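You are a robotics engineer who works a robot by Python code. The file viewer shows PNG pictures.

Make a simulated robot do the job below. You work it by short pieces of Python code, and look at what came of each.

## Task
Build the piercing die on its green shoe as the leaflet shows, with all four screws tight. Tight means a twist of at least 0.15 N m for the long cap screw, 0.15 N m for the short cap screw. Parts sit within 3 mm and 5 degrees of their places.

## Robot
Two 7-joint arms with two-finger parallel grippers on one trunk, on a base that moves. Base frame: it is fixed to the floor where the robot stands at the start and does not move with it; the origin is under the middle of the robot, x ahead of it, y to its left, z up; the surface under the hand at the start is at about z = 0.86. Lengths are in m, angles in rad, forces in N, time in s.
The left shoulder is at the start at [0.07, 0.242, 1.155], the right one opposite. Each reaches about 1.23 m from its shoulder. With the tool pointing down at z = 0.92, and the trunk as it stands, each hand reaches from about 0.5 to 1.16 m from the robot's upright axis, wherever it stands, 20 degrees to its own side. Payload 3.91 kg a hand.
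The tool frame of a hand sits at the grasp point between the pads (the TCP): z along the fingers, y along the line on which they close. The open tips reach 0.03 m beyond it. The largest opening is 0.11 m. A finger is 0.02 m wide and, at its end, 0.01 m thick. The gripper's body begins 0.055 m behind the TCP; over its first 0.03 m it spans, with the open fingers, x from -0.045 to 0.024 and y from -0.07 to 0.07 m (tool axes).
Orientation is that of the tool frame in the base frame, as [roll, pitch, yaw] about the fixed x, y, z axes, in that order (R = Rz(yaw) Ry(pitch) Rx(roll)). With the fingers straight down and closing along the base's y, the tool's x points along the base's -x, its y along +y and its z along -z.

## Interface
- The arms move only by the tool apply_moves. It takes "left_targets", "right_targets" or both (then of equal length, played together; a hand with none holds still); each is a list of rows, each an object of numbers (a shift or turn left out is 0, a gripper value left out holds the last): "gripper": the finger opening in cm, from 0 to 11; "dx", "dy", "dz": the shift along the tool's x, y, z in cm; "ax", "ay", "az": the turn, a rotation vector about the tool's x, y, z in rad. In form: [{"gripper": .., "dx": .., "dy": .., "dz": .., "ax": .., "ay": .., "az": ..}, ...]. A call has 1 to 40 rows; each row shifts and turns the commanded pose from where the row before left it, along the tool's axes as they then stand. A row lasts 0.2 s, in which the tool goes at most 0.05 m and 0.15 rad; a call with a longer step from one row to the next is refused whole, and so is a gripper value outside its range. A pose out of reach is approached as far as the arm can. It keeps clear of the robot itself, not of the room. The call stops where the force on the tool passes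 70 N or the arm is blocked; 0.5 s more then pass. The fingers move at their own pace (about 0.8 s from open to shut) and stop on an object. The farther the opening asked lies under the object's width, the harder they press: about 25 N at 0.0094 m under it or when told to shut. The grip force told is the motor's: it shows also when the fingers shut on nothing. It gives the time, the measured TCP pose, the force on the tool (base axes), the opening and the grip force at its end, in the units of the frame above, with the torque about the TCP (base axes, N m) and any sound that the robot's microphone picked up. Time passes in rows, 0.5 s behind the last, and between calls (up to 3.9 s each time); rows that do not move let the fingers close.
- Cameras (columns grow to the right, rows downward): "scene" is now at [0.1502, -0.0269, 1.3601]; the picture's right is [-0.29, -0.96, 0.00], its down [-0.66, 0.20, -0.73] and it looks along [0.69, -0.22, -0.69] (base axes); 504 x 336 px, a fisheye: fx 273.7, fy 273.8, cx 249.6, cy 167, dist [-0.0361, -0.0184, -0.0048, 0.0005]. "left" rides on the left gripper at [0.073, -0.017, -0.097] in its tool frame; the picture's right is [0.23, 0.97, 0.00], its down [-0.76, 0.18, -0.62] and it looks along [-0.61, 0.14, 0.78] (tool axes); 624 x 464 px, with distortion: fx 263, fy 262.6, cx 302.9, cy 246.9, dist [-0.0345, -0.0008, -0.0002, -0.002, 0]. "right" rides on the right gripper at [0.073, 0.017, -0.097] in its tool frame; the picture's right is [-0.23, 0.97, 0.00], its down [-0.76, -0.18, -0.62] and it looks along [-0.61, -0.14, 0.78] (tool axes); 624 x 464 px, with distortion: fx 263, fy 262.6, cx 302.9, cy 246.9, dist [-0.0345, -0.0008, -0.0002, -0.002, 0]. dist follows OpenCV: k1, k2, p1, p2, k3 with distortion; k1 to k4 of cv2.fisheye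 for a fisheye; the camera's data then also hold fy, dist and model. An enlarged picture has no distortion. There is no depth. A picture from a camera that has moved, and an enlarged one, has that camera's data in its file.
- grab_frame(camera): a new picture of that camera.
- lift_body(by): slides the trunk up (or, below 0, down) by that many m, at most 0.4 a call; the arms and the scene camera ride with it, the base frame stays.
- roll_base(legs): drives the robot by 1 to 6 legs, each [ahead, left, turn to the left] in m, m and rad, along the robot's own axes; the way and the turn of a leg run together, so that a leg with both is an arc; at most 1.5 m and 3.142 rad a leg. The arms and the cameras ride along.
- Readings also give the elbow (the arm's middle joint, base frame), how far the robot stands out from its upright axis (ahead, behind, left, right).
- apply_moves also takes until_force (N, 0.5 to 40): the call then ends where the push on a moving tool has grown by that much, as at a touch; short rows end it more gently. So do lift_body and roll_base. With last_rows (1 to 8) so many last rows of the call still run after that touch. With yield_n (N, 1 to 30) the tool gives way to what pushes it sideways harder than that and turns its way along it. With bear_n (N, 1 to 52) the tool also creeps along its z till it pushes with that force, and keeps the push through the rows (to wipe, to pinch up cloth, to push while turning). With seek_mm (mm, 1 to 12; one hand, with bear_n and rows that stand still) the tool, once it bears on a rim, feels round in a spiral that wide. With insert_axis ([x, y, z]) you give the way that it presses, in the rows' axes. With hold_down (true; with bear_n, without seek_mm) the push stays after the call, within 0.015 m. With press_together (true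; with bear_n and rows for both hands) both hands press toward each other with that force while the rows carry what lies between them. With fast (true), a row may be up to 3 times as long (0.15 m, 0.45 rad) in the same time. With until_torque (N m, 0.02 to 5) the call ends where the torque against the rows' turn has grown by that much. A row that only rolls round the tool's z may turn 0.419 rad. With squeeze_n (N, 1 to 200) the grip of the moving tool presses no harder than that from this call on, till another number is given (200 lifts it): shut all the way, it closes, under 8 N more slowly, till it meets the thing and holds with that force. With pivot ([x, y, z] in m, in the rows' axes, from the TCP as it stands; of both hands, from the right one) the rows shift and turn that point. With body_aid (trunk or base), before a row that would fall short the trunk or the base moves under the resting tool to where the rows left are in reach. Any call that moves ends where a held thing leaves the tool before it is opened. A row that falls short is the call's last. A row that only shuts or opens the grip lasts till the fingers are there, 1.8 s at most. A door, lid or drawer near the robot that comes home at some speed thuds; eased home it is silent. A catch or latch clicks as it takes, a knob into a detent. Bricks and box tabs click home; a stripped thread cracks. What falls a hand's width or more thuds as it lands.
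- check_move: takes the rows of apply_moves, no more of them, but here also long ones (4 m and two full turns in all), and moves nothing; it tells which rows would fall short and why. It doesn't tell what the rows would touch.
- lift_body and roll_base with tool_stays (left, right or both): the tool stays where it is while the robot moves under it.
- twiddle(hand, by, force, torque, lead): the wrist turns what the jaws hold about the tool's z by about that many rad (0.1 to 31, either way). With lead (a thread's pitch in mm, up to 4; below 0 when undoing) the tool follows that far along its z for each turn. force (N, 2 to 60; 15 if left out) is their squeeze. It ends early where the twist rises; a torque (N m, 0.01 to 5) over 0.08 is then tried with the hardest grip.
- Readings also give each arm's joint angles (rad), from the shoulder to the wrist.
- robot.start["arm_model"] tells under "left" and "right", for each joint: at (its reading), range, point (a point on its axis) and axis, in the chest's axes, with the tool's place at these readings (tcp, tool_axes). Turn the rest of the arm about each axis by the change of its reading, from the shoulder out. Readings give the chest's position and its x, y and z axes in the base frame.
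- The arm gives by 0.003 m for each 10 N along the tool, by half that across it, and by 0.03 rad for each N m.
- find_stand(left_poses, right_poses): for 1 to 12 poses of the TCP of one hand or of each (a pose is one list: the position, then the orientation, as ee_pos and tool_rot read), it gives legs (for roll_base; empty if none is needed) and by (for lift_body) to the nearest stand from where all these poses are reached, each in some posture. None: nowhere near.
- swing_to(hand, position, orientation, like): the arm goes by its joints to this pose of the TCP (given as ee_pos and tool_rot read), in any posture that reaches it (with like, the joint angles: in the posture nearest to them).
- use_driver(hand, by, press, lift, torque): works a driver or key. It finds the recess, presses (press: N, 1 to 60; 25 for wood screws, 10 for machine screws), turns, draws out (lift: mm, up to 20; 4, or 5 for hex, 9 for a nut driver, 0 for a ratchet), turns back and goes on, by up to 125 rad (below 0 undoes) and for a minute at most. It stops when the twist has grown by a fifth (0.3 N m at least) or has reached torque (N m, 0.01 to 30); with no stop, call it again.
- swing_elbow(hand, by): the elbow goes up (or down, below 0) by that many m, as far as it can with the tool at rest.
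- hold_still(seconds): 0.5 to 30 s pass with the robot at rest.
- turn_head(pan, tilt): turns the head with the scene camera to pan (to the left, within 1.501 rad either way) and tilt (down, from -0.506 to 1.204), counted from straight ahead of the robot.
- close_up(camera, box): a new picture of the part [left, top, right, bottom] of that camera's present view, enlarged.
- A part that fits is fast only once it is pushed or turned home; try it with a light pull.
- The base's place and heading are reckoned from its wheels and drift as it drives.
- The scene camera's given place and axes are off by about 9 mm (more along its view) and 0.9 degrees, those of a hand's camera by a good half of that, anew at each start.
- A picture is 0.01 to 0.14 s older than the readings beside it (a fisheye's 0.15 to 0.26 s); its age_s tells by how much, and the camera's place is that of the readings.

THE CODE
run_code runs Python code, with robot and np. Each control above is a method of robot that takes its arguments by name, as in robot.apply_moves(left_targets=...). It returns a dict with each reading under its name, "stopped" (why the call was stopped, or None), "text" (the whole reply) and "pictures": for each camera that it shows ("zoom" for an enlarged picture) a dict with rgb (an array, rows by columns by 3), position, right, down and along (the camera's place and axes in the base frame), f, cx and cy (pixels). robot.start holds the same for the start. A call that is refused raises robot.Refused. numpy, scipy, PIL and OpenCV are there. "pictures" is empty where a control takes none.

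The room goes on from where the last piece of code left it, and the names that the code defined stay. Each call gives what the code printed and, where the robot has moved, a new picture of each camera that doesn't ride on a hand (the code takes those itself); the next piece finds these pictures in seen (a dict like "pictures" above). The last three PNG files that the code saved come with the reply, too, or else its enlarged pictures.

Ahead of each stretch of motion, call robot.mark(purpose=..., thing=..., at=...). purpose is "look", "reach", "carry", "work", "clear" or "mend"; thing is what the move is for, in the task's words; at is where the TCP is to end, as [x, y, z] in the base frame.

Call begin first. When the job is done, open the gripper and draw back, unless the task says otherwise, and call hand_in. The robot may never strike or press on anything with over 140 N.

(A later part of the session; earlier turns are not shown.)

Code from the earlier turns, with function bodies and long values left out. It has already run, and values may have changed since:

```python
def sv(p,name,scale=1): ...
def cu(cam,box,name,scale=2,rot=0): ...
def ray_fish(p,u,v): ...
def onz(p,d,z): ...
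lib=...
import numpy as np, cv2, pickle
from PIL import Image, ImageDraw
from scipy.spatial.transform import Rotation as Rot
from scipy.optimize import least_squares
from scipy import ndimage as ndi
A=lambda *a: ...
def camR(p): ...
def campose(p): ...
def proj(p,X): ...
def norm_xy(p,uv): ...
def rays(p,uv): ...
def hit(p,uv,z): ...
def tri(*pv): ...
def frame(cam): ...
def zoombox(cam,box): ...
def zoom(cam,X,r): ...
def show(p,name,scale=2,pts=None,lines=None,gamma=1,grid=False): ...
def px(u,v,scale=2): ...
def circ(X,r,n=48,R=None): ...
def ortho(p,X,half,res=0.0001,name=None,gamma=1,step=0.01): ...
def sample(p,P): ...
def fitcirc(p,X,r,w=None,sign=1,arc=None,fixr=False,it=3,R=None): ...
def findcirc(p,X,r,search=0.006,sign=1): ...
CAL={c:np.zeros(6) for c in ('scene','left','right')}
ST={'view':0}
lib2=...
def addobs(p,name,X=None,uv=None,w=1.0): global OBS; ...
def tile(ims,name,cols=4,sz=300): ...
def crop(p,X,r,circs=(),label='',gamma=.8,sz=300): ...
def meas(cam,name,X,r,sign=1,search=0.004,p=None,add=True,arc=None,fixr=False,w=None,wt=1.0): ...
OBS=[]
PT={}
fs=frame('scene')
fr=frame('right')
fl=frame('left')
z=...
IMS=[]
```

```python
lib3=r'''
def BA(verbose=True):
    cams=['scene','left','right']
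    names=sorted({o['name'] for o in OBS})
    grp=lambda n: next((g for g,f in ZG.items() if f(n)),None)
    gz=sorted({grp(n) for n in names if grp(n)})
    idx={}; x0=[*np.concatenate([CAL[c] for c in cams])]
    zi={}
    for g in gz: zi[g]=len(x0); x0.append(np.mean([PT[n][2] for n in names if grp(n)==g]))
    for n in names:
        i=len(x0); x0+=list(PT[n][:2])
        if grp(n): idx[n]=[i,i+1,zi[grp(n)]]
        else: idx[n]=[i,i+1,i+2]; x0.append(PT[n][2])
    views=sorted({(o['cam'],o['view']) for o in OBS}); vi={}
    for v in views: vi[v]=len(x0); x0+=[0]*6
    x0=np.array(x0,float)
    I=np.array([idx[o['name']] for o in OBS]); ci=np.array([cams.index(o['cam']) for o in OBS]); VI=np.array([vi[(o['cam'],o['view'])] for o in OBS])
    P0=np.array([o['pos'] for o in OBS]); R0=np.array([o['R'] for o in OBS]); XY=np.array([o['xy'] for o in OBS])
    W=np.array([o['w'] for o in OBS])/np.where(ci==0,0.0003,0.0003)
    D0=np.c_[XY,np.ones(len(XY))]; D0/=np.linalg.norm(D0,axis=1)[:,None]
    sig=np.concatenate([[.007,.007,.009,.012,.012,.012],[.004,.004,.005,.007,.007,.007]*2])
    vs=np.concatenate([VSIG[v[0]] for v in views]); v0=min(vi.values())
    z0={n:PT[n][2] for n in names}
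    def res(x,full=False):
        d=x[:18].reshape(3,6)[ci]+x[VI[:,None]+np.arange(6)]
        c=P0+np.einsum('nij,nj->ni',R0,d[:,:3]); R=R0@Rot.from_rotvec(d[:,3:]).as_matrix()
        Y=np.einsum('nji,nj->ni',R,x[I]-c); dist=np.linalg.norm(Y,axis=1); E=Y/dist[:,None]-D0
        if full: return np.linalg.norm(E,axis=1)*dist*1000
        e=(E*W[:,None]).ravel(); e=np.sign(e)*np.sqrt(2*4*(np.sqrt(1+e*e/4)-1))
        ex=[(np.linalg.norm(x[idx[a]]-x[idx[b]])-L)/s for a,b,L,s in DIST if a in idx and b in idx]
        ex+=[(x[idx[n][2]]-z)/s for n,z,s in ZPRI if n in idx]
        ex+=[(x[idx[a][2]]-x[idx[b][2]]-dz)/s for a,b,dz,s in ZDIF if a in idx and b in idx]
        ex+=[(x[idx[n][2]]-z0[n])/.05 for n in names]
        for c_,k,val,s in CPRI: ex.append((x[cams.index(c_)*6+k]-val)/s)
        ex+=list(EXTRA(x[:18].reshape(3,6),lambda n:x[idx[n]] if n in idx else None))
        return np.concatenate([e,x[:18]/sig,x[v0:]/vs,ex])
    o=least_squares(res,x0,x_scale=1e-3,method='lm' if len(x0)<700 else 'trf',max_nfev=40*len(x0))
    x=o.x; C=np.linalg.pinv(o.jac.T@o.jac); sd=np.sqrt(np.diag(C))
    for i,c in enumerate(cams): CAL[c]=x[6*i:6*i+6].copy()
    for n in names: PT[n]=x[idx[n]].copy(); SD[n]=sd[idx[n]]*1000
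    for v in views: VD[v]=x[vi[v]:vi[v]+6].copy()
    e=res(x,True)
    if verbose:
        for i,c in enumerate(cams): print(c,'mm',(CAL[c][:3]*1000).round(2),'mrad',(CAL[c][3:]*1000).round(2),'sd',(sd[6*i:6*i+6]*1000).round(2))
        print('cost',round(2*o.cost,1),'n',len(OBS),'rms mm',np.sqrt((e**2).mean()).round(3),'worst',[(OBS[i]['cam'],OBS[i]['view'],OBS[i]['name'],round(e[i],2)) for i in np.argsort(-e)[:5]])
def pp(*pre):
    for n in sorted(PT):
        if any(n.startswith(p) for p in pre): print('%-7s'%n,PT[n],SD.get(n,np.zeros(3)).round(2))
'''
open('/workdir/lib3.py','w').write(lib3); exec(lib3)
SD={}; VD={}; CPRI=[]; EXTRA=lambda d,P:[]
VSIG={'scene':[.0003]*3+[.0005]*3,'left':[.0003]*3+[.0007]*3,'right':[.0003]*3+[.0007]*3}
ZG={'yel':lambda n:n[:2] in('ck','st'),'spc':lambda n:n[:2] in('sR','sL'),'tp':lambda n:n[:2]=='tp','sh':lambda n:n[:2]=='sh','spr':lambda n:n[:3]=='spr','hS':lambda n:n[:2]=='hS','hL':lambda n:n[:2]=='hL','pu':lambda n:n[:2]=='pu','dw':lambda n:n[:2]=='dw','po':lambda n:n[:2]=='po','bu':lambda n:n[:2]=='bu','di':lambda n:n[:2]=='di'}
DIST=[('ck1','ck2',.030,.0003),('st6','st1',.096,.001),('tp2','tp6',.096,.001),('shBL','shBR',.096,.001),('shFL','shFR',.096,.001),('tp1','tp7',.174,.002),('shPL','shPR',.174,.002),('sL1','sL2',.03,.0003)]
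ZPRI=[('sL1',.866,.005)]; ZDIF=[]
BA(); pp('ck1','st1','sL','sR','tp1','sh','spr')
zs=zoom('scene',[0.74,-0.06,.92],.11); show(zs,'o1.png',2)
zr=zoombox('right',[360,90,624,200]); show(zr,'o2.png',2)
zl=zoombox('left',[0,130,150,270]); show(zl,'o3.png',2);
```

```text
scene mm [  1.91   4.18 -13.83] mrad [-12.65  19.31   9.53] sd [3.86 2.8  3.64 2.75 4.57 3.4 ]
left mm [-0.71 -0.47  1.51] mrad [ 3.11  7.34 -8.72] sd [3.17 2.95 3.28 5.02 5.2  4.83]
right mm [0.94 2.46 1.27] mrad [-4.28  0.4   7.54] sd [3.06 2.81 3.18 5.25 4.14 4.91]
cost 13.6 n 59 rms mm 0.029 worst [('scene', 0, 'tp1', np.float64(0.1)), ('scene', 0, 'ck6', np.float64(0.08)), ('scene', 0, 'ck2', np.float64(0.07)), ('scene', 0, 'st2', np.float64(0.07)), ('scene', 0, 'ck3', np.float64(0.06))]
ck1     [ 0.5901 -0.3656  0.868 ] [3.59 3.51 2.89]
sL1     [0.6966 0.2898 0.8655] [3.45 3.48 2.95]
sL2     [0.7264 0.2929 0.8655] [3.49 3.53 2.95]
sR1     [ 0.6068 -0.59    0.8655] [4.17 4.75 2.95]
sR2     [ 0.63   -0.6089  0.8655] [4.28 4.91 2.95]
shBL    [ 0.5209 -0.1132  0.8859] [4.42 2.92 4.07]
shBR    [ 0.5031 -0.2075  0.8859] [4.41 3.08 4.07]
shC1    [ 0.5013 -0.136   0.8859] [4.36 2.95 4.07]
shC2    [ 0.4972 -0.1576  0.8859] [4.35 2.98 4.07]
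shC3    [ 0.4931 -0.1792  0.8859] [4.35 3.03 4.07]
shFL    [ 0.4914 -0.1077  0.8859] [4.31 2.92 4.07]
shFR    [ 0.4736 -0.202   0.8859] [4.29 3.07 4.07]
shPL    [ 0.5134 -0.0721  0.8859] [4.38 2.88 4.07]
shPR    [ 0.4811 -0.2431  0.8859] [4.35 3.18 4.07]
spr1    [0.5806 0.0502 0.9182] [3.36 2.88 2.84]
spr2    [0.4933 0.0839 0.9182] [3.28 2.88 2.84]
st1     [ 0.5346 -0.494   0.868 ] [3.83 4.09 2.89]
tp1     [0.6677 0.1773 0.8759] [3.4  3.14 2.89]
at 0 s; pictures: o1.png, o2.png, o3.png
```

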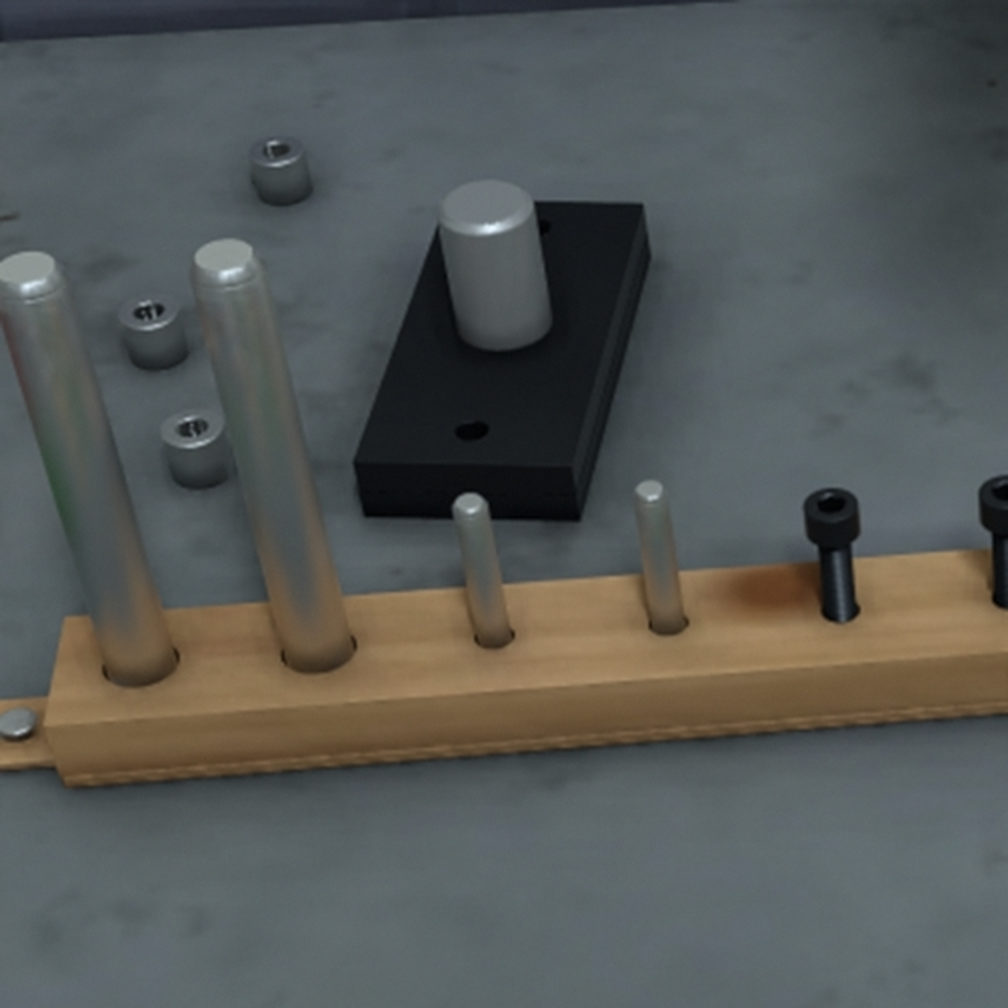

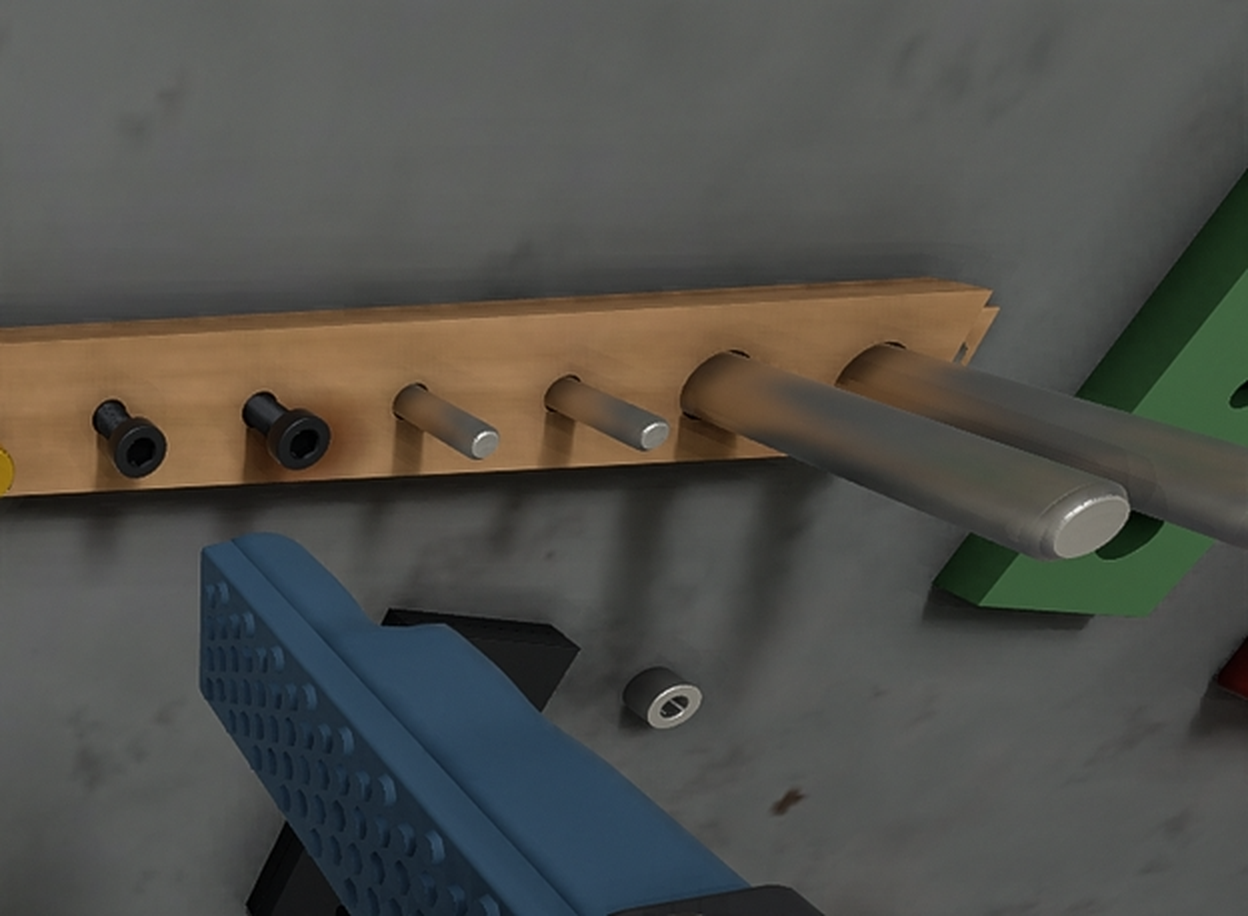

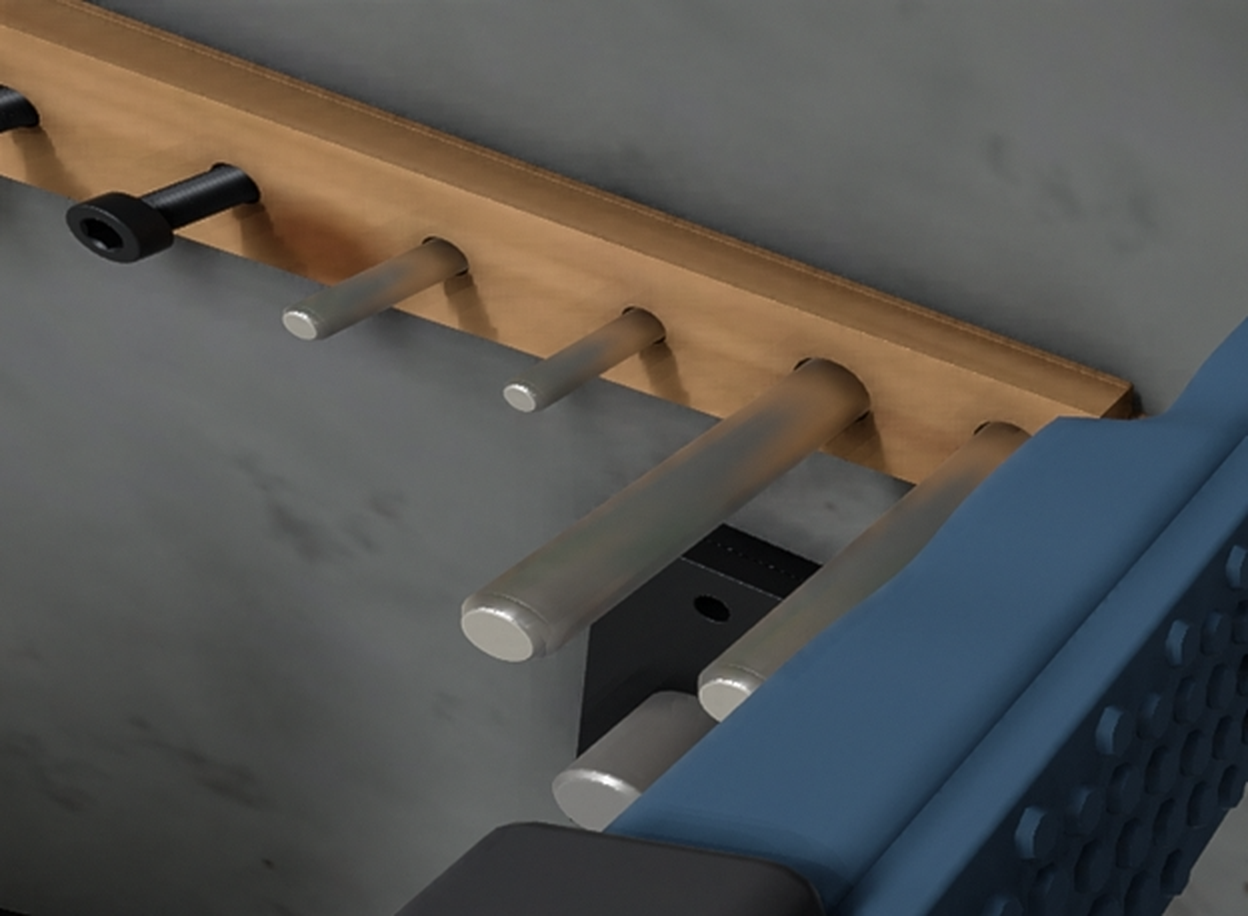

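```python
C={'po2':[(zs,224,256),(zr,1090,528),(zl,498,634)],'po1':[(zs,27,268),(zl,724,702)],
'dw1':[(zs,470,501),(zr,655,436),(zl,519,397)],'dw2':[(zs,649,489),(zr,485,444),(zl,300,324)],
'hL1':[(zs,831,502),(zr,305,442),(zl,102,236)],'bu1':[(zs,192,428),(zr,674,706)],'kh1':[(zs,471,431),(zl,711,608)]}
for n,L in C.items():
    X,e=tri(*[(p,px(u,v)) for p,u,v in L]); print(n,X,e); PT[n]=X
    for p,u,v in L: addobs(p,n,uv=px(u,v),w=.5)
BA(); pp('po','dw','hL','bu','kh')
zb=PT['bu1'][2]
print('bu2',hit(zs,px(149,312),zb),'bu3',hit(zs,px(277,150),zb))
for nm,(u,v) in dict(a=(355,462),b=(573,465),c=(643,204)).items(): print('shank plate',nm,hit(zs,px(u,v),PT['kh1'][2]))
print('rack corner top',tri((zr,px(992,290)),(zl,px(1131,384)),(zs,px(46,725))))
print('stain',tri((zr,px(788,800)),(fl,px(340,533))))
zs2=zoom('scene',[0.705,-0.25,.90],.13); show(zs2,'o1.png',2)
zr2=zoombox('right',[180,100,440,180]); show(zr2,'o2.png',2);
```

```text
po2 [ 0.759  -0.0103  0.9858] [0.69, 0.88, 0.32]
po1 [0.7648 0.03   0.9878] [0.19, 0.19]
dw1 [ 0.7508 -0.0507  0.9174] [0.69, 0.74, 0.06]
dw2 [ 0.743  -0.0907  0.9174] [0.74, 0.77, 0.1]
hL1 [ 0.7353 -0.1309  0.9102] [0.45, 0.9, 0.49]
bu1 [0.8664 0.0102 0.8709] [1.28, 1.28]
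kh1 [ 0.837  -0.0574  0.8767] [0.02, 0.02]
scene mm [  0.93   3.66 -13.39] mrad [-13.38  21.19   8.29] sd [3.41 2.69 3.57 2.49 3.98 3.06]
left mm [-0.37 -0.51  2.85] mrad [ 5.18  4.86 -9.56] sd [2.97 2.84 3.03 3.66 3.84 3.84]
right mm [ 0.11  2.54 -0.14] mrad [-7.58  3.38  6.86] sd [2.93 2.75 2.95 3.76 3.01 4.01]
cost 21.2 n 76 rms mm 0.106 worst [('scene', 0, 'po1', np.float64(0.59)), ('left', 0, 'hL1', np.float64(0.36)), ('left', 0, 'po1', np.float64(0.24)), ('scene', 0, 'po2', np.float64(0.23)), ('scene', 0, 'dw2', np.float64(0.2))]
bu1     [0.8658 0.0101 0.8719] [3.6  3.24 3.05]
dw1     [ 0.7504 -0.0505  0.9178] [3.22 2.96 2.76]
dw2     [ 0.7427 -0.0907  0.9178] [3.22 2.95 2.76]
hL1     [ 0.735  -0.1309  0.9104] [3.24 2.97 2.8 ]
kh1     [ 0.8366 -0.058   0.8764] [3.51 3.18 2.97]
po1     [0.7656 0.0292 0.9865] [3.18 2.94 2.64]
po2     [ 0.7583 -0.01    0.9865] [3.17 2.93 2.64]
bu2 [0.9231 0.0161 0.8719] bu3 [ 0.9965 -0.0261  0.8719]
shank plate a [ 0.832  -0.0279  0.8764]
shank plate b [ 0.8143 -0.0802  0.8764]
shank plate c [ 0.9295 -0.1204  0.8764]
rack corner top (array([0.7485, 0.0555, 0.8735]), [2.5, 6.9, 4.89])
stain (array([0.9285, 0.0731, 0.8575]), [0.06, 0.06])
at 0 s; pictures: o1.png, o2.png
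```

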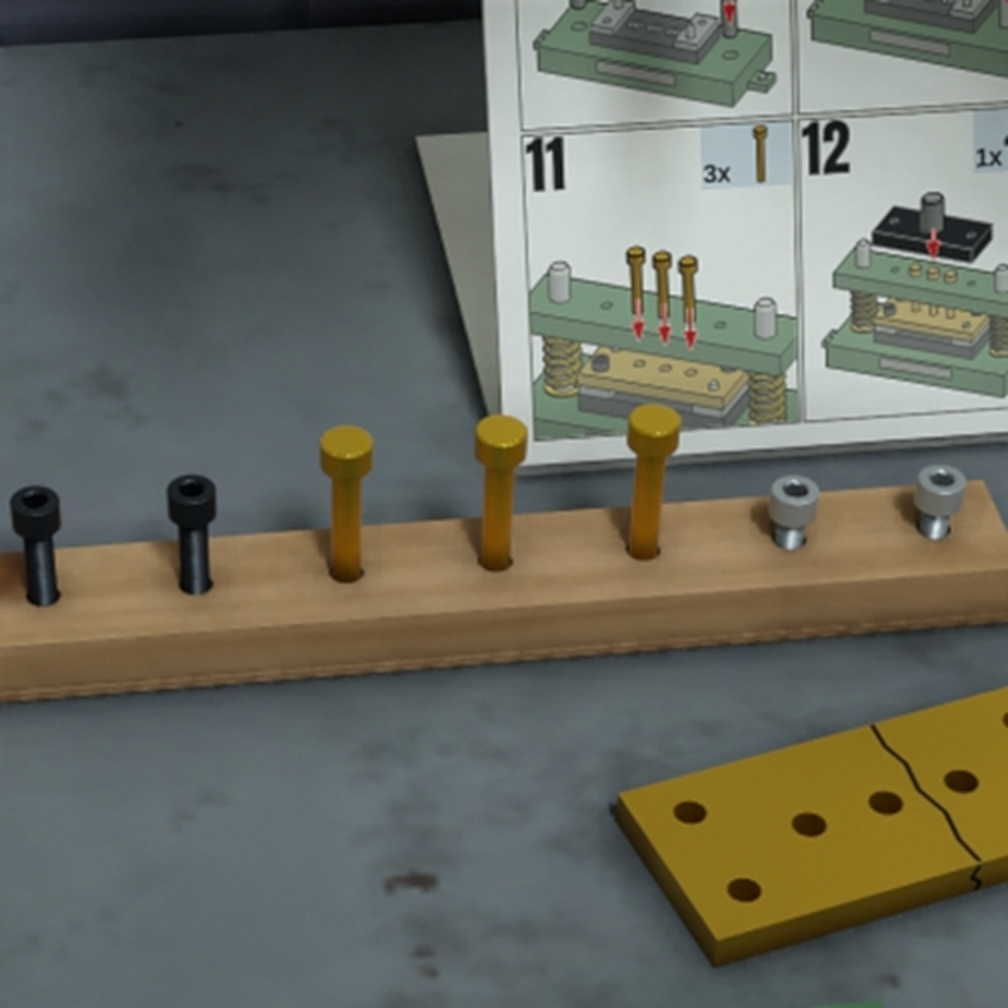

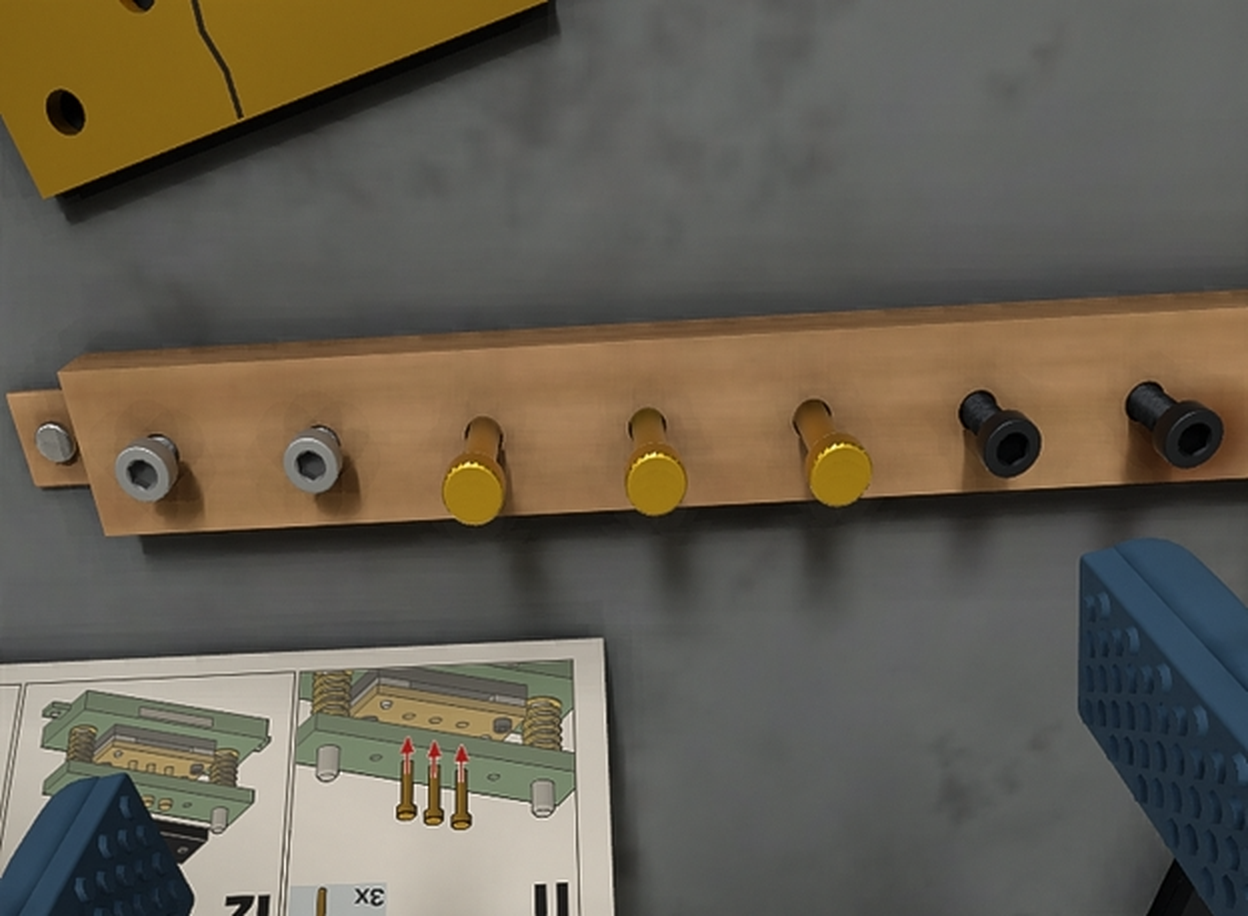

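```python
C={'hL2':[(zs2,191,486),(zr2,1011,446)],'pu1':[(zs2,346,441),(zr2,841,476)],'pu2':[(zs2,501,432),(zr2,656,485)],'pu3':[(zs2,653,421),(zr2,473,495)],'hS1':[(zs2,795,489),(zr2,311,465)],'hS2':[(zs2,940,478),(zr2,144,473)],'tb1':[(zs,px(0,0)[0],0)]}
del C['tb1']
for n,L in C.items():
    X,e=tri(*[(p,px(u,v)) for p,u,v in L]); print(n,X,e); PT[n]=X
    for p,u,v in L: addobs(p,n,uv=px(u,v),w=.5)
PT['tb1']=A(0.9285,0.0731,0.8575); addobs(zr,'tb1',uv=px(788,800),w=.3); addobs(fl,'tb1',uv=px(340,533),w=.15)
ZPRI=[('tb1',.86,.005)]
for n,(x,y) in dict(diBL=(.5375,-.5695),diFL=(.5078,-.564),diBR=(.5214,-.6625),diFR=(.492,-.657)).items():
    meas('scene',n,A(x-.025,y-.011,.873),.0042,1,search=.007)
tile(IMS,'t1.png'); IMS=[]
DIST+=[('diBL','diBR',.096,.001),('diFL','diFR',.096,.001)]
BA(); pp('di','h','pu','tb','sh')
print('rack top z',tri((zs2,px(346,575)),(zr2,px(813,417))))
print('leaflet',tri((zs2,px(507,467)),(zr2,px(603,638))))
show(zoombox('scene',[118,90,152,124]),'o1.png',2);
```

```text
hL2 [ 0.7272 -0.1712  0.9109] [0.48, 0.48]
pu1 [ 0.7209 -0.2112  0.9212] [0.06, 0.06]
pu2 [ 0.7135 -0.2516  0.9204] [0.08, 0.08]
pu3 [ 0.7062 -0.2918  0.9202] [0.07, 0.07]
hS1 [ 0.6978 -0.3318  0.8949] [0.11, 0.11]
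hS2 [ 0.6902 -0.3715  0.8952] [0.1, 0.1]
scene  diBL     [ 0.508  -0.5789  0.873 ] d=8.26 e=0.156 vs PT 
scene  diFL     [ 0.4787 -0.5734  0.873 ] d=8.20 e=0.113 vs PT 
scene  diBR     [ 0.4903 -0.6732  0.873 ] d=8.31 e=0.131 vs PT 
scene  diFR     [ 0.461  -0.6677  0.873 ] d=8.31 e=0.140 vs PT 
scene mm [  1.07   3.52 -13.4 ] mrad [-13.31  20.87   8.34] sd [3.34 2.69 3.57 2.44 3.7  3.04]
left mm [-0.33 -0.36  2.67] mrad [ 5.16  4.84 -9.7 ] sd [2.96 2.81 3.02 3.55 3.65 3.82]
right mm [ 0.1   2.6  -0.37] mrad [-7.82  3.56  7.22] sd [2.93 2.74 2.91 3.68 2.96 3.77]
cost 26.3 n 92 rms mm 0.142 worst [('scene', 0, 'hL2', np.float64(0.78)), ('scene', 0, 'po1', np.float64(0.56)), ('scene', 0, 'pu1', np.float64(0.38)), ('left', 0, 'hL1', np.float64(0.37)), ('scene', 0, 'po2', np.float64(0.28))]
diBL    [ 0.5087 -0.5797  0.8723] [5.39 5.43 5.29]
diBR    [ 0.491  -0.6741  0.8723] [5.46 5.94 5.29]
diFL    [ 0.4793 -0.5742  0.8723] [5.22 5.39 5.29]
diFR    [ 0.4616 -0.6686  0.8723] [5.3  5.91 5.29]
hL1     [ 0.735  -0.1308  0.9108] [3.23 2.95 2.71]
hL2     [ 0.7271 -0.1714  0.9108] [3.25 2.97 2.71]
hS1     [ 0.6978 -0.3316  0.8952] [3.44 3.21 2.78]
hS2     [ 0.6902 -0.3714  0.8952] [3.5  3.31 2.78]
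pu1     [ 0.7212 -0.2111  0.9208] [3.27 3.   2.72]
pu2     [ 0.7135 -0.2514  0.9208] [3.31 3.05 2.72]
pu3     [ 0.7061 -0.2917  0.9208] [3.36 3.12 2.72]
shBL    [ 0.5212 -0.1135  0.8858] [4.33 2.77 4.  ]
shBR    [ 0.5035 -0.2079  0.8858] [4.32 2.94 4.  ]
shC1    [ 0.5017 -0.1364  0.8858] [4.26 2.8  4.  ]
shC2    [ 0.4976 -0.158   0.8858] [4.26 2.83 4.  ]
shC3    [ 0.4935 -0.1796  0.8858] [4.26 2.88 4.  ]
shFL    [ 0.4918 -0.108   0.8858] [4.21 2.76 4.  ]
shFR    [ 0.474  -0.2024  0.8858] [4.21 2.92 4.  ]
shPL    [ 0.5137 -0.0725  0.8858] [4.28 2.72 4.  ]
shPR    [ 0.4815 -0.2435  0.8858] [4.27 3.04 4.  ]
tb1     [0.9285 0.0732 0.858 ] [3.75 3.41 2.95]
rack top z (array([ 0.7202, -0.2109,  0.8775]), [0.16, 0.16])
leaflet (array([ 0.7707, -0.2761,  0.8634]), [0.43, 0.43])
at 0 s; pictures: t1.png, o1.png
```

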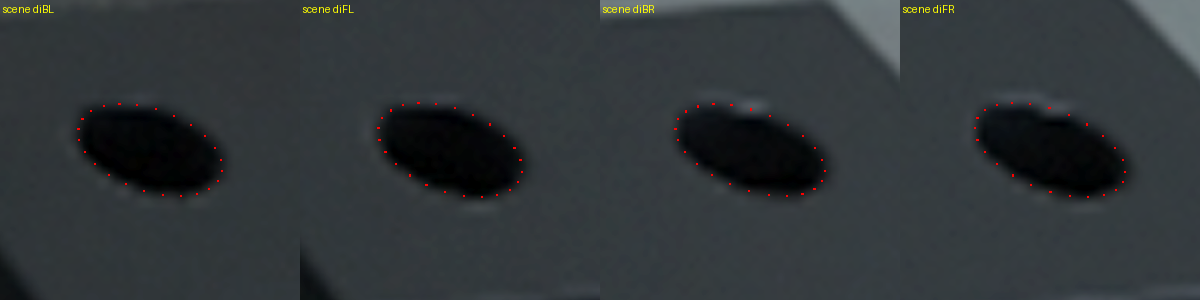

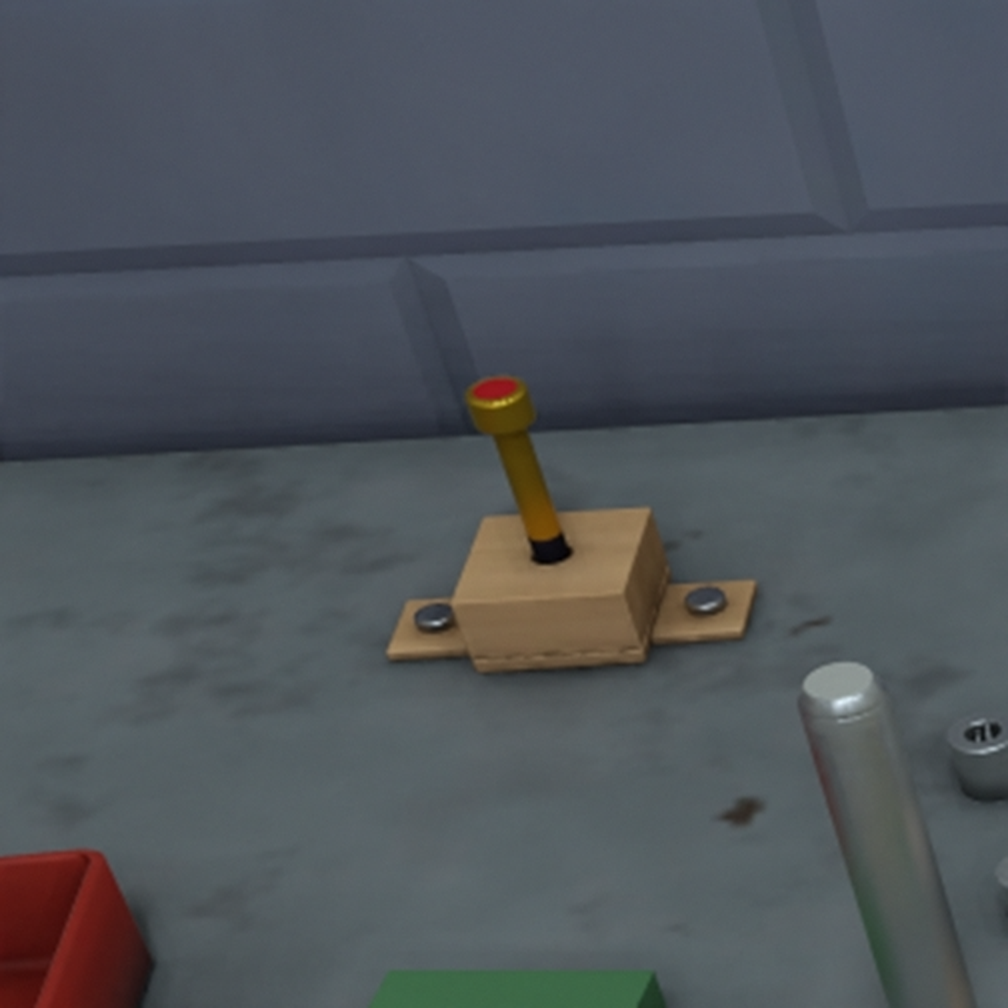

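```python
lib4=r'''
def Rdown(yaw): return Rot.from_euler('xyz',[np.pi,0,np.pi+yaw]).as_matrix()
def pose(h,r=None):
    r=r or ST['last']; return np.array(r[h+'_ee_pos'],float),Rot.from_euler('xyz',r[h+'_tool_rot']).as_matrix()
def yawof(R): return float(np.arctan2(-R[1,0],-R[0,0]))
def mkrow(p0,R0,p1,R1,g=None):
    d=R0.T@(p1-p0)*100; a=Rot.from_matrix(R0.T@R1).as_rotvec()
    r=dict(dx=float(d[0]),dy=float(d[1]),dz=float(d[2]),ax=float(a[0]),ay=float(a[1]),az=float(a[2]))
    if g is not None: r['gripper']=float(g)
    return r
def chk(h,wps):
    p,R=pose(h); rows=[]
    for q,y in wps:
        R1=Rdown(y) if np.isscalar(y) else y; rows.append(mkrow(p,R,np.array(q,float),R1)); p,R=np.array(q,float),R1
    return robot.check_move(**{h+'_targets':rows})
'''
open('/workdir/lib4.py','w').write(lib4); exec(lib4)
ST['last']=robot.start
YS=np.arctan2(*(PT['shPL']-PT['shPR'])[[1,0]])-np.pi/2; print('shoe yaw',YS)
for h,q,y in [('right',(.4976,-.158,.93),YS),('right',(.4976,-.158,1.08),YS),('right',(.4976,-.158,.93),YS+np.pi/2),('right',(.4976,-.158,.93),YS-np.pi/2),('right',(.4976,-.158,1.05),YS+np.pi/2),('right',(.474,-.2,1.05),YS),
              ('left',(.4976,-.158,.93),YS),('left',(.4976,-.158,1.08),YS),('left',(.4976,-.158,1.05),YS-np.pi/2),('left',(.48,-.243,1.08),YS),('left',(.493,.084,.93),YS),('left',(.493,.084,1.08),YS),('left',(.9965,-.026,.89),YS),('right',(.9965,-.026,.89),YS),('right',(.485,-.62,.89),YS+np.pi/2)]:
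    r=chk(h,[(q,y)]); print(h,q,round(y,2),'|',r['text'])
print(r)
```

```text
shoe yaw -0.18597913392700738
right (0.4976, -0.158, 0.93) -0.19 | every row is in reach
right (0.4976, -0.158, 1.08) -0.19 | every row is in reach
right (0.4976, -0.158, 0.93) 1.38 | every row is in reach
right (0.4976, -0.158, 0.93) -1.76 | every row is in reach
right (0.4976, -0.158, 1.05) 1.38 | every row is in reach
right (0.474, -0.2, 1.05) -0.19 | every row is in reach
left (0.4976, -0.158, 0.93) -0.19 | every row is in reach
left (0.4976, -0.158, 1.08) -0.19 | every row is in reach
left (0.4976, -0.158, 1.05) -1.76 | every row is in reach
left (0.48, -0.243, 1.08) -0.19 | every row is in reach
left (0.493, 0.084, 0.93) -0.19 | every row is in reach
left (0.493, 0.084, 1.08) -0.19 | every row is in reach
left (0.9965, -0.026, 0.89) -0.19 | every row is in reach
right (0.9965, -0.026, 0.89) -0.19 | every row is in reach
right (0.485, -0.62, 0.89) 1.38 | right hand would fall short: row 1 (row 1: joint 7 at its end (1 is at the shoulder); short by 0.241 m and 0.733 rad; another posture of the arm reaches the last pose; with body_aid the robot looks for a place from which the rows are in reach)
{'stopped': None, 'text': 'right hand would fall short: row 1 (row 1: joint 7 at its end (1 is at the shoulder); short by 0.241 m and 0.733 rad; another posture of the arm reaches the last pose; with body_aid the robot looks for a place from which the rows are in reach)', 'right hand would fall short': 'row 1 (row 1: joint 7 at its end (1 is at the shoulder); short by 0.241 m and 0.733 rad; another posture of the arm reaches the last pose; with body_aid the robot looks for a place from which the rows are in reach)', 'pictures': {}}
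at 0 s; pictures: scene
```

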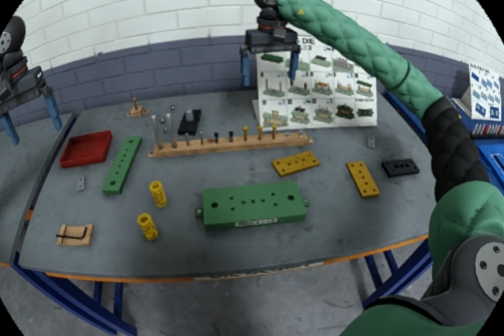

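```python
pR,RR=pose('right'); pL,RL=pose('left')
def T(h,*xyz):
    p,R=pose(h); return p+R@A(*xyz)
def fingerlines(h,w=None):
    w=(w if w is not None else ST['last'][h+'_gripper_width'])/2; L=[]
    for s in (-1,1):
        L.append([T(h,-.01,s*w,-.05),T(h,-.01,s*w,.03),T(h,.01,s*w,.03),T(h,.01,s*w,-.05)])
        L.append([T(h,.01,s*w,.03),T(h,.01,s*(w+.01),.03),T(h,-.01,s*(w+.01),.03),T(h,-.01,s*w,.03)])
    return L
zg=zoom('scene',T('right',0,0,-.04),.1)
show(zg,'o1.png',2,lines=fingerlines('right')+[[T('right',.024,-.07,-.055),T('right',.024,.07,-.055),T('right',-.045,.07,-.055),T('right',-.045,-.07,-.055),T('right',.024,-.07,-.055)]])
zf=zoombox('right',[100,120,580,340]); show(zf,'o2.png',2,lines=fingerlines('right'))
zg2=zoom('scene',T('left',0,-.02,-.04),.1); show(zg2,'o3.png',2,lines=fingerlines('left'),gamma=.7)
for h,f in (('right',fr),('left',fl)):
    p,R=pose(h); print(h,R.T@(f['position']-p),'\n',R.T@camR(f))
```

```text
right [ 0.0728  0.0153 -0.0966] 
 [[-0.228  -0.7601 -0.6084]
 [ 0.9737 -0.177  -0.1438]
 [ 0.0016 -0.6252  0.7805]]
left [ 0.0728 -0.0153 -0.0956] 
 [[ 0.2293 -0.7606 -0.6074]
 [ 0.9734  0.1786  0.1437]
 [-0.0008 -0.6242  0.7813]]
at 0 s; pictures: o1.png, o2.png, o3.png
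```

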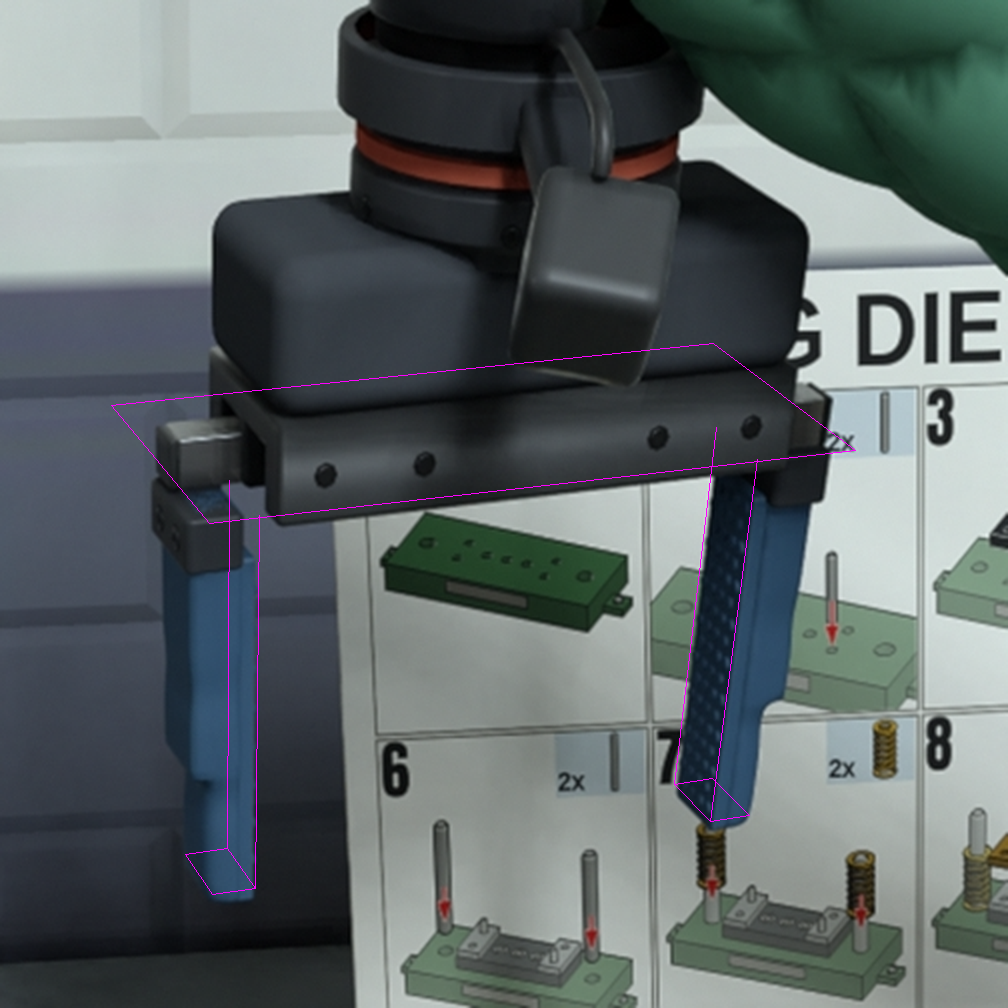

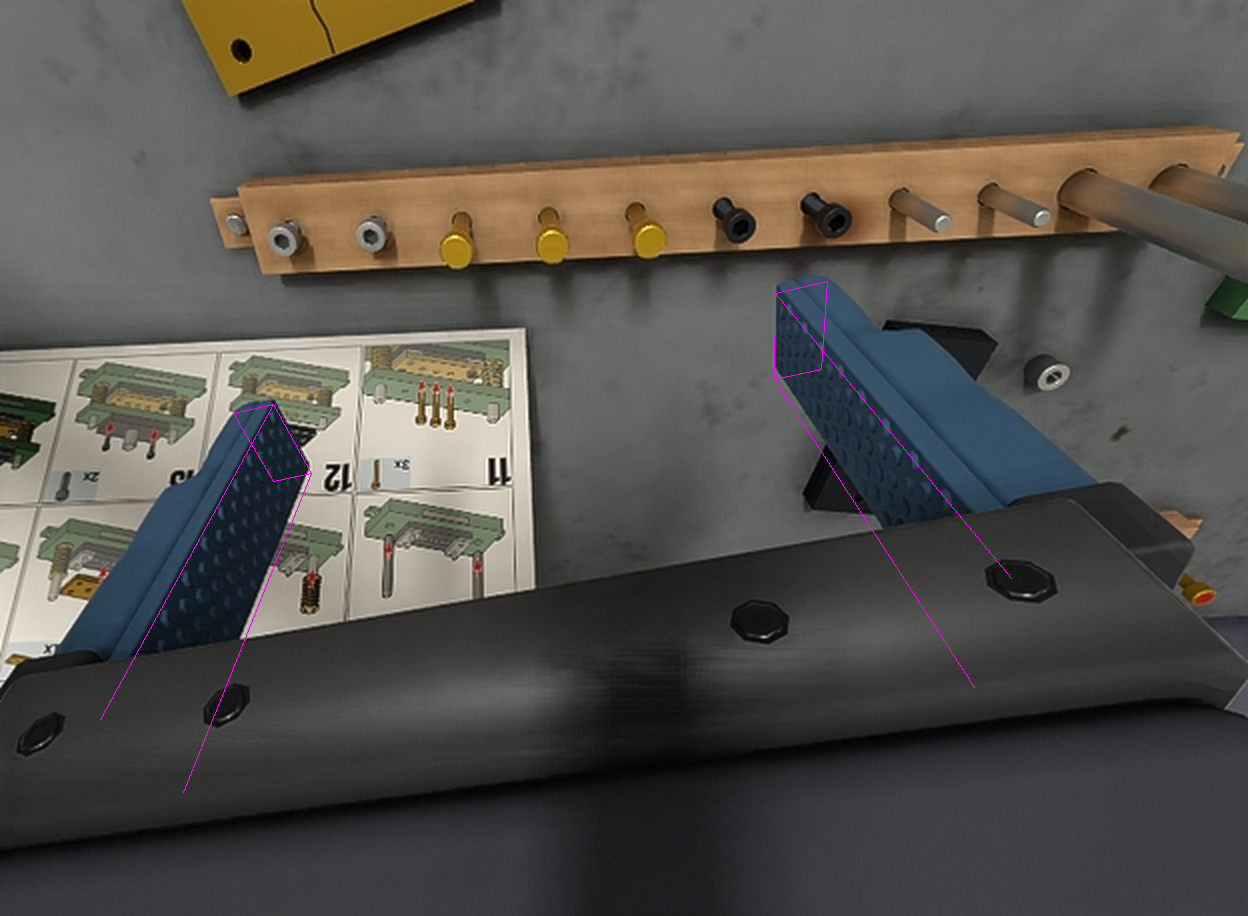

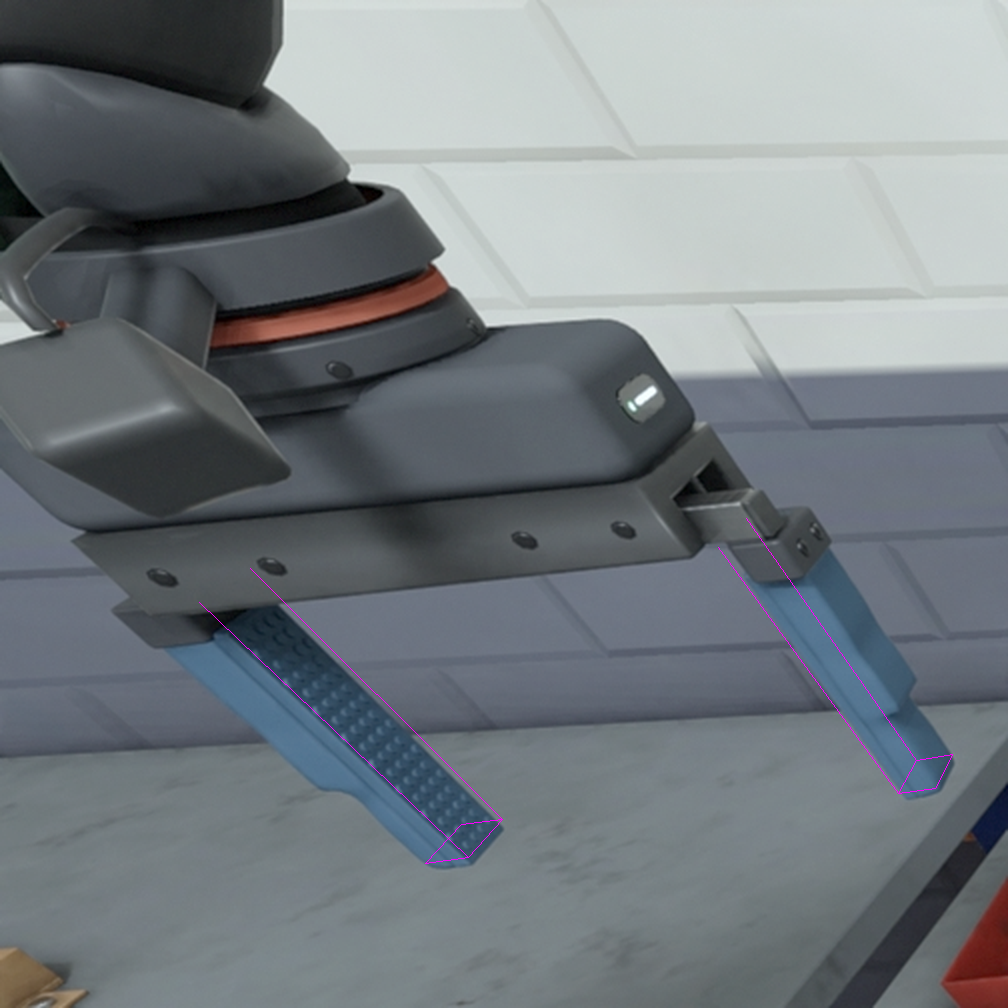

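```python
lib5=r'''
from scipy.spatial.transform import Slerp
def asR(y): return Rdown(y) if np.isscalar(y) else np.array(y)
def path(h,wps,g=None,v=0.042,w=0.13,rad=0.03,gspan=(0,.7),start=None,ease=True):
    """rows along rounded waypoints [(pos, yaw or R or None)], eased at both ends"""
    p0,R0=start or pose(h); P=[p0]; Rs=[R0]
    for q,y in wps: P.append(np.array(q,float)); Rs.append(Rs[-1] if y is None else asR(y))
    P=np.array(P); n=len(P); L=np.linalg.norm(np.diff(P,axis=0),axis=1)
    us=np.linspace(0,n-1,400*(n-1)+1)
    lin=lambda u: np.stack([np.interp(u,np.arange(n),P[:,k]) for k in range(3)],-1)
    Q=lin(us); UU=us.copy()
    for i in range(1,n-1):
        r=min(rad if np.isscalar(rad) else rad[i-1],.48*L[i-1],.48*L[i])
        if r<1e-4: continue
        ua,ub=i-r/L[i-1],i+r/L[i]; m=(us>=ua)&(us<=ub)
        t=np.where(us[m]<i,.5*(us[m]-ua)/(i-ua),.5+.5*(us[m]-i)/(ub-i))[:,None]
        Q[m]=(1-t)**2*lin(ua)+2*t*(1-t)*P[i]+t*t*lin(ub)
    sl=Slerp(np.arange(n),Rot.from_matrix(np.array(Rs))); RR=sl(UU)
    ds=np.maximum(np.linalg.norm(np.diff(Q,axis=0),axis=1)/v,(RR[:-1].inv()*RR[1:]).magnitude()/w)
    S=np.r_[0,np.cumsum(ds+1e-12)]; tot=S[-1]
    N=max(1,int(np.ceil(tot)))
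    prof=np.ones(N)
    if ease and tot>0.6:
        while True:
            prof=np.ones(N); 
            if N>=2: prof[0]=.55; prof[-1]=.3
            if N>=4: prof[-2]=.7
            if prof.sum()>=tot: break
            N+=1
    sk=np.cumsum(prof)/prof.sum()*tot; rows=[]; p,R=p0,R0; g0=ST.get('g'+h,11.)
    for k,s in enumerate(sk):
        q=np.array([np.interp(s,S,Q[:,j]) for j in range(3)]); R1=sl(min(n-1,np.interp(s,S,UU))).as_matrix()
        gg=None
        if g is not None and (k+1)/N>=gspan[0]: gg=g
        rows.append(mkrow(p,R,q,R1,gg)); p,R=q,R1
    return rows
def rep(r,hs):
    for h in hs:
        p,R=pose(h,r); tl=R[:,2]
        print('%s p=%s yaw=%.4f lean=(%.4f,%.4f) F=%s M=%s w=%.4f gf=%.1f q=%s'%(h[0].upper(),p,yawof(R),tl[0],tl[1],r[h+'_contact_force'],r[h+'_moment'],r[h+'_gripper_width'],r[h+'_grip_force'],np.round(r[h+'_joint angles'],2)))
    known=set(robot.start.keys())
    print('  t=%.1f stopped=%s'%(r['t'],r['stopped']),{k:v for k,v in r.items() if k not in known})
def done(r,hs):
    ST['last']=r; ST['view']+=1; LOG.append({k:v for k,v in r.items() if k!='pictures'}); VP[ST['view']]=LOG[-1]; rep(r,hs); return r
def run(h,rows,check=True,**kw):
    if check:
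        c=robot.check_move(**{h+'_targets':rows[:40]})
        if 'every row is in reach' not in c['text']: raise RuntimeError(c['text'])
    for r_ in rows:
        if 'gripper' in r_: ST['g'+h]=r_['gripper']
    while len(rows)>40:
        r=done(robot.apply_moves(**{h+'_targets':rows[:40]},**kw),[h]); rows=rows[40:]
        if r['stopped']: return r
    return done(robot.apply_moves(**{h+'_targets':rows},**kw),[h])
def go(h,wps,g=None,kw={},tail=[],**k): return run(h,path(h,wps,g,**k)+list(tail),**kw)
def mark(purpose,thing,at): robot.mark(purpose=purpose,thing=thing,at=[float(x) for x in at])
def tf(h,X):
    p,R=pose(h); return (np.array(X)-p)@R
def cam_in_tool(h):
    f=frame(h); p,R=pose(h); print(h,'cam in tool',R.T@(f['position']-p),Rot.from_matrix(R.T@camR(f)).as_rotvec())
'''
open('/workdir/lib5.py','w').write(lib5); exec(lib5)
LOG=[]; VP={0:{k:v for k,v in robot.start.items() if k!='pictures'}}
cam_in_tool('right')
YR=YS-np.pi/2; YL=YS+np.pi/2
tgt=PT['dw2']+A(0,0,.055)
mark('reach','dowel pin',tgt)
r=go('right',[(tgt+A(-.01,-.03,.06),YR+.2),(tgt,YR)],g=3.0)
print(r['text']); print('target',tgt,YR)
cam_in_tool('right')
f=frame('right'); show(f,'o1.png',2,pts=[PT[n] for n in PT]);
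```

```text
right cam in tool [ 0.0728  0.0153 -0.0966] [-0.4785 -0.6063  1.7232]
R p=[ 0.7419 -0.091   0.9744] yaw=-1.7556 lean=(-0.0021,-0.0027) F=[-0.4, 0.1, 0.1] M=[0.03, 0.02, -0.01] w=0.0303 gf=0.0 q=[ 1.48  0.66 -1.44  1.87 -1.62  1.67 -0.18]
  t=4.3 stopped=None {"right joints allow a turn about the tool's z of": [3.142, -2.793]}
t: 4.3
left_ee_pos: [0.5837, 0.268, 1.1588]
left_tool_rot: [3.141, -0.002, 3.141]
left_contact_force: [-0.2, -0.8, 0.5]
left_moment: [0.01, 0.01, 0.0]
left_gripper_width: 0.11
left_grip_force: 0.0
left_joint angles: [1.433, 0.99, -0.958, 2.201, -1.335, 2.012, -1.902]
left_elbow: [0.39, 0.6776, 1.1321]
right_ee_pos: [0.7419, -0.091, 0.9744]
right_tool_rot: [-3.14, 0.003, 1.386]
right_contact_force: [-0.4, 0.1, 0.1]
right_moment: [0.03, 0.02, -0.01]
right_gripper_width: 0.0303
right_grip_force: 0.0
right_joint angles: [1.485, 0.656, -1.436, 1.868, -1.618, 1.667, -0.182]
right_elbow: [0.52, -0.5461, 1.125]
right joints allow a turn about the tool's z of: [3.142, -2.793]
trunk travel left (down, up): [-0.6, 0.34]
robot x, y, heading: [0.0004, 0.0019, 0.0]
stands out: [0.802, 0.27, 0.772, 0.624]
chest position: [0.0116, 0.0014, 1.1563]
chest axes: [[1.0, 0.0001, -0.0095], [-0.0001, 1.0, -0.0013], [0.0095, 0.0013, 1.0]]
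head pan, tilt: [-0.298, 0.75]
target [ 0.7427 -0.0906  0.9731] -1.756775460721904
right cam in tool [ 0.0729  0.0166 -0.0972] [-0.4774 -0.6028  1.7235]
at 4 s; pictures: scene, o1.png
```

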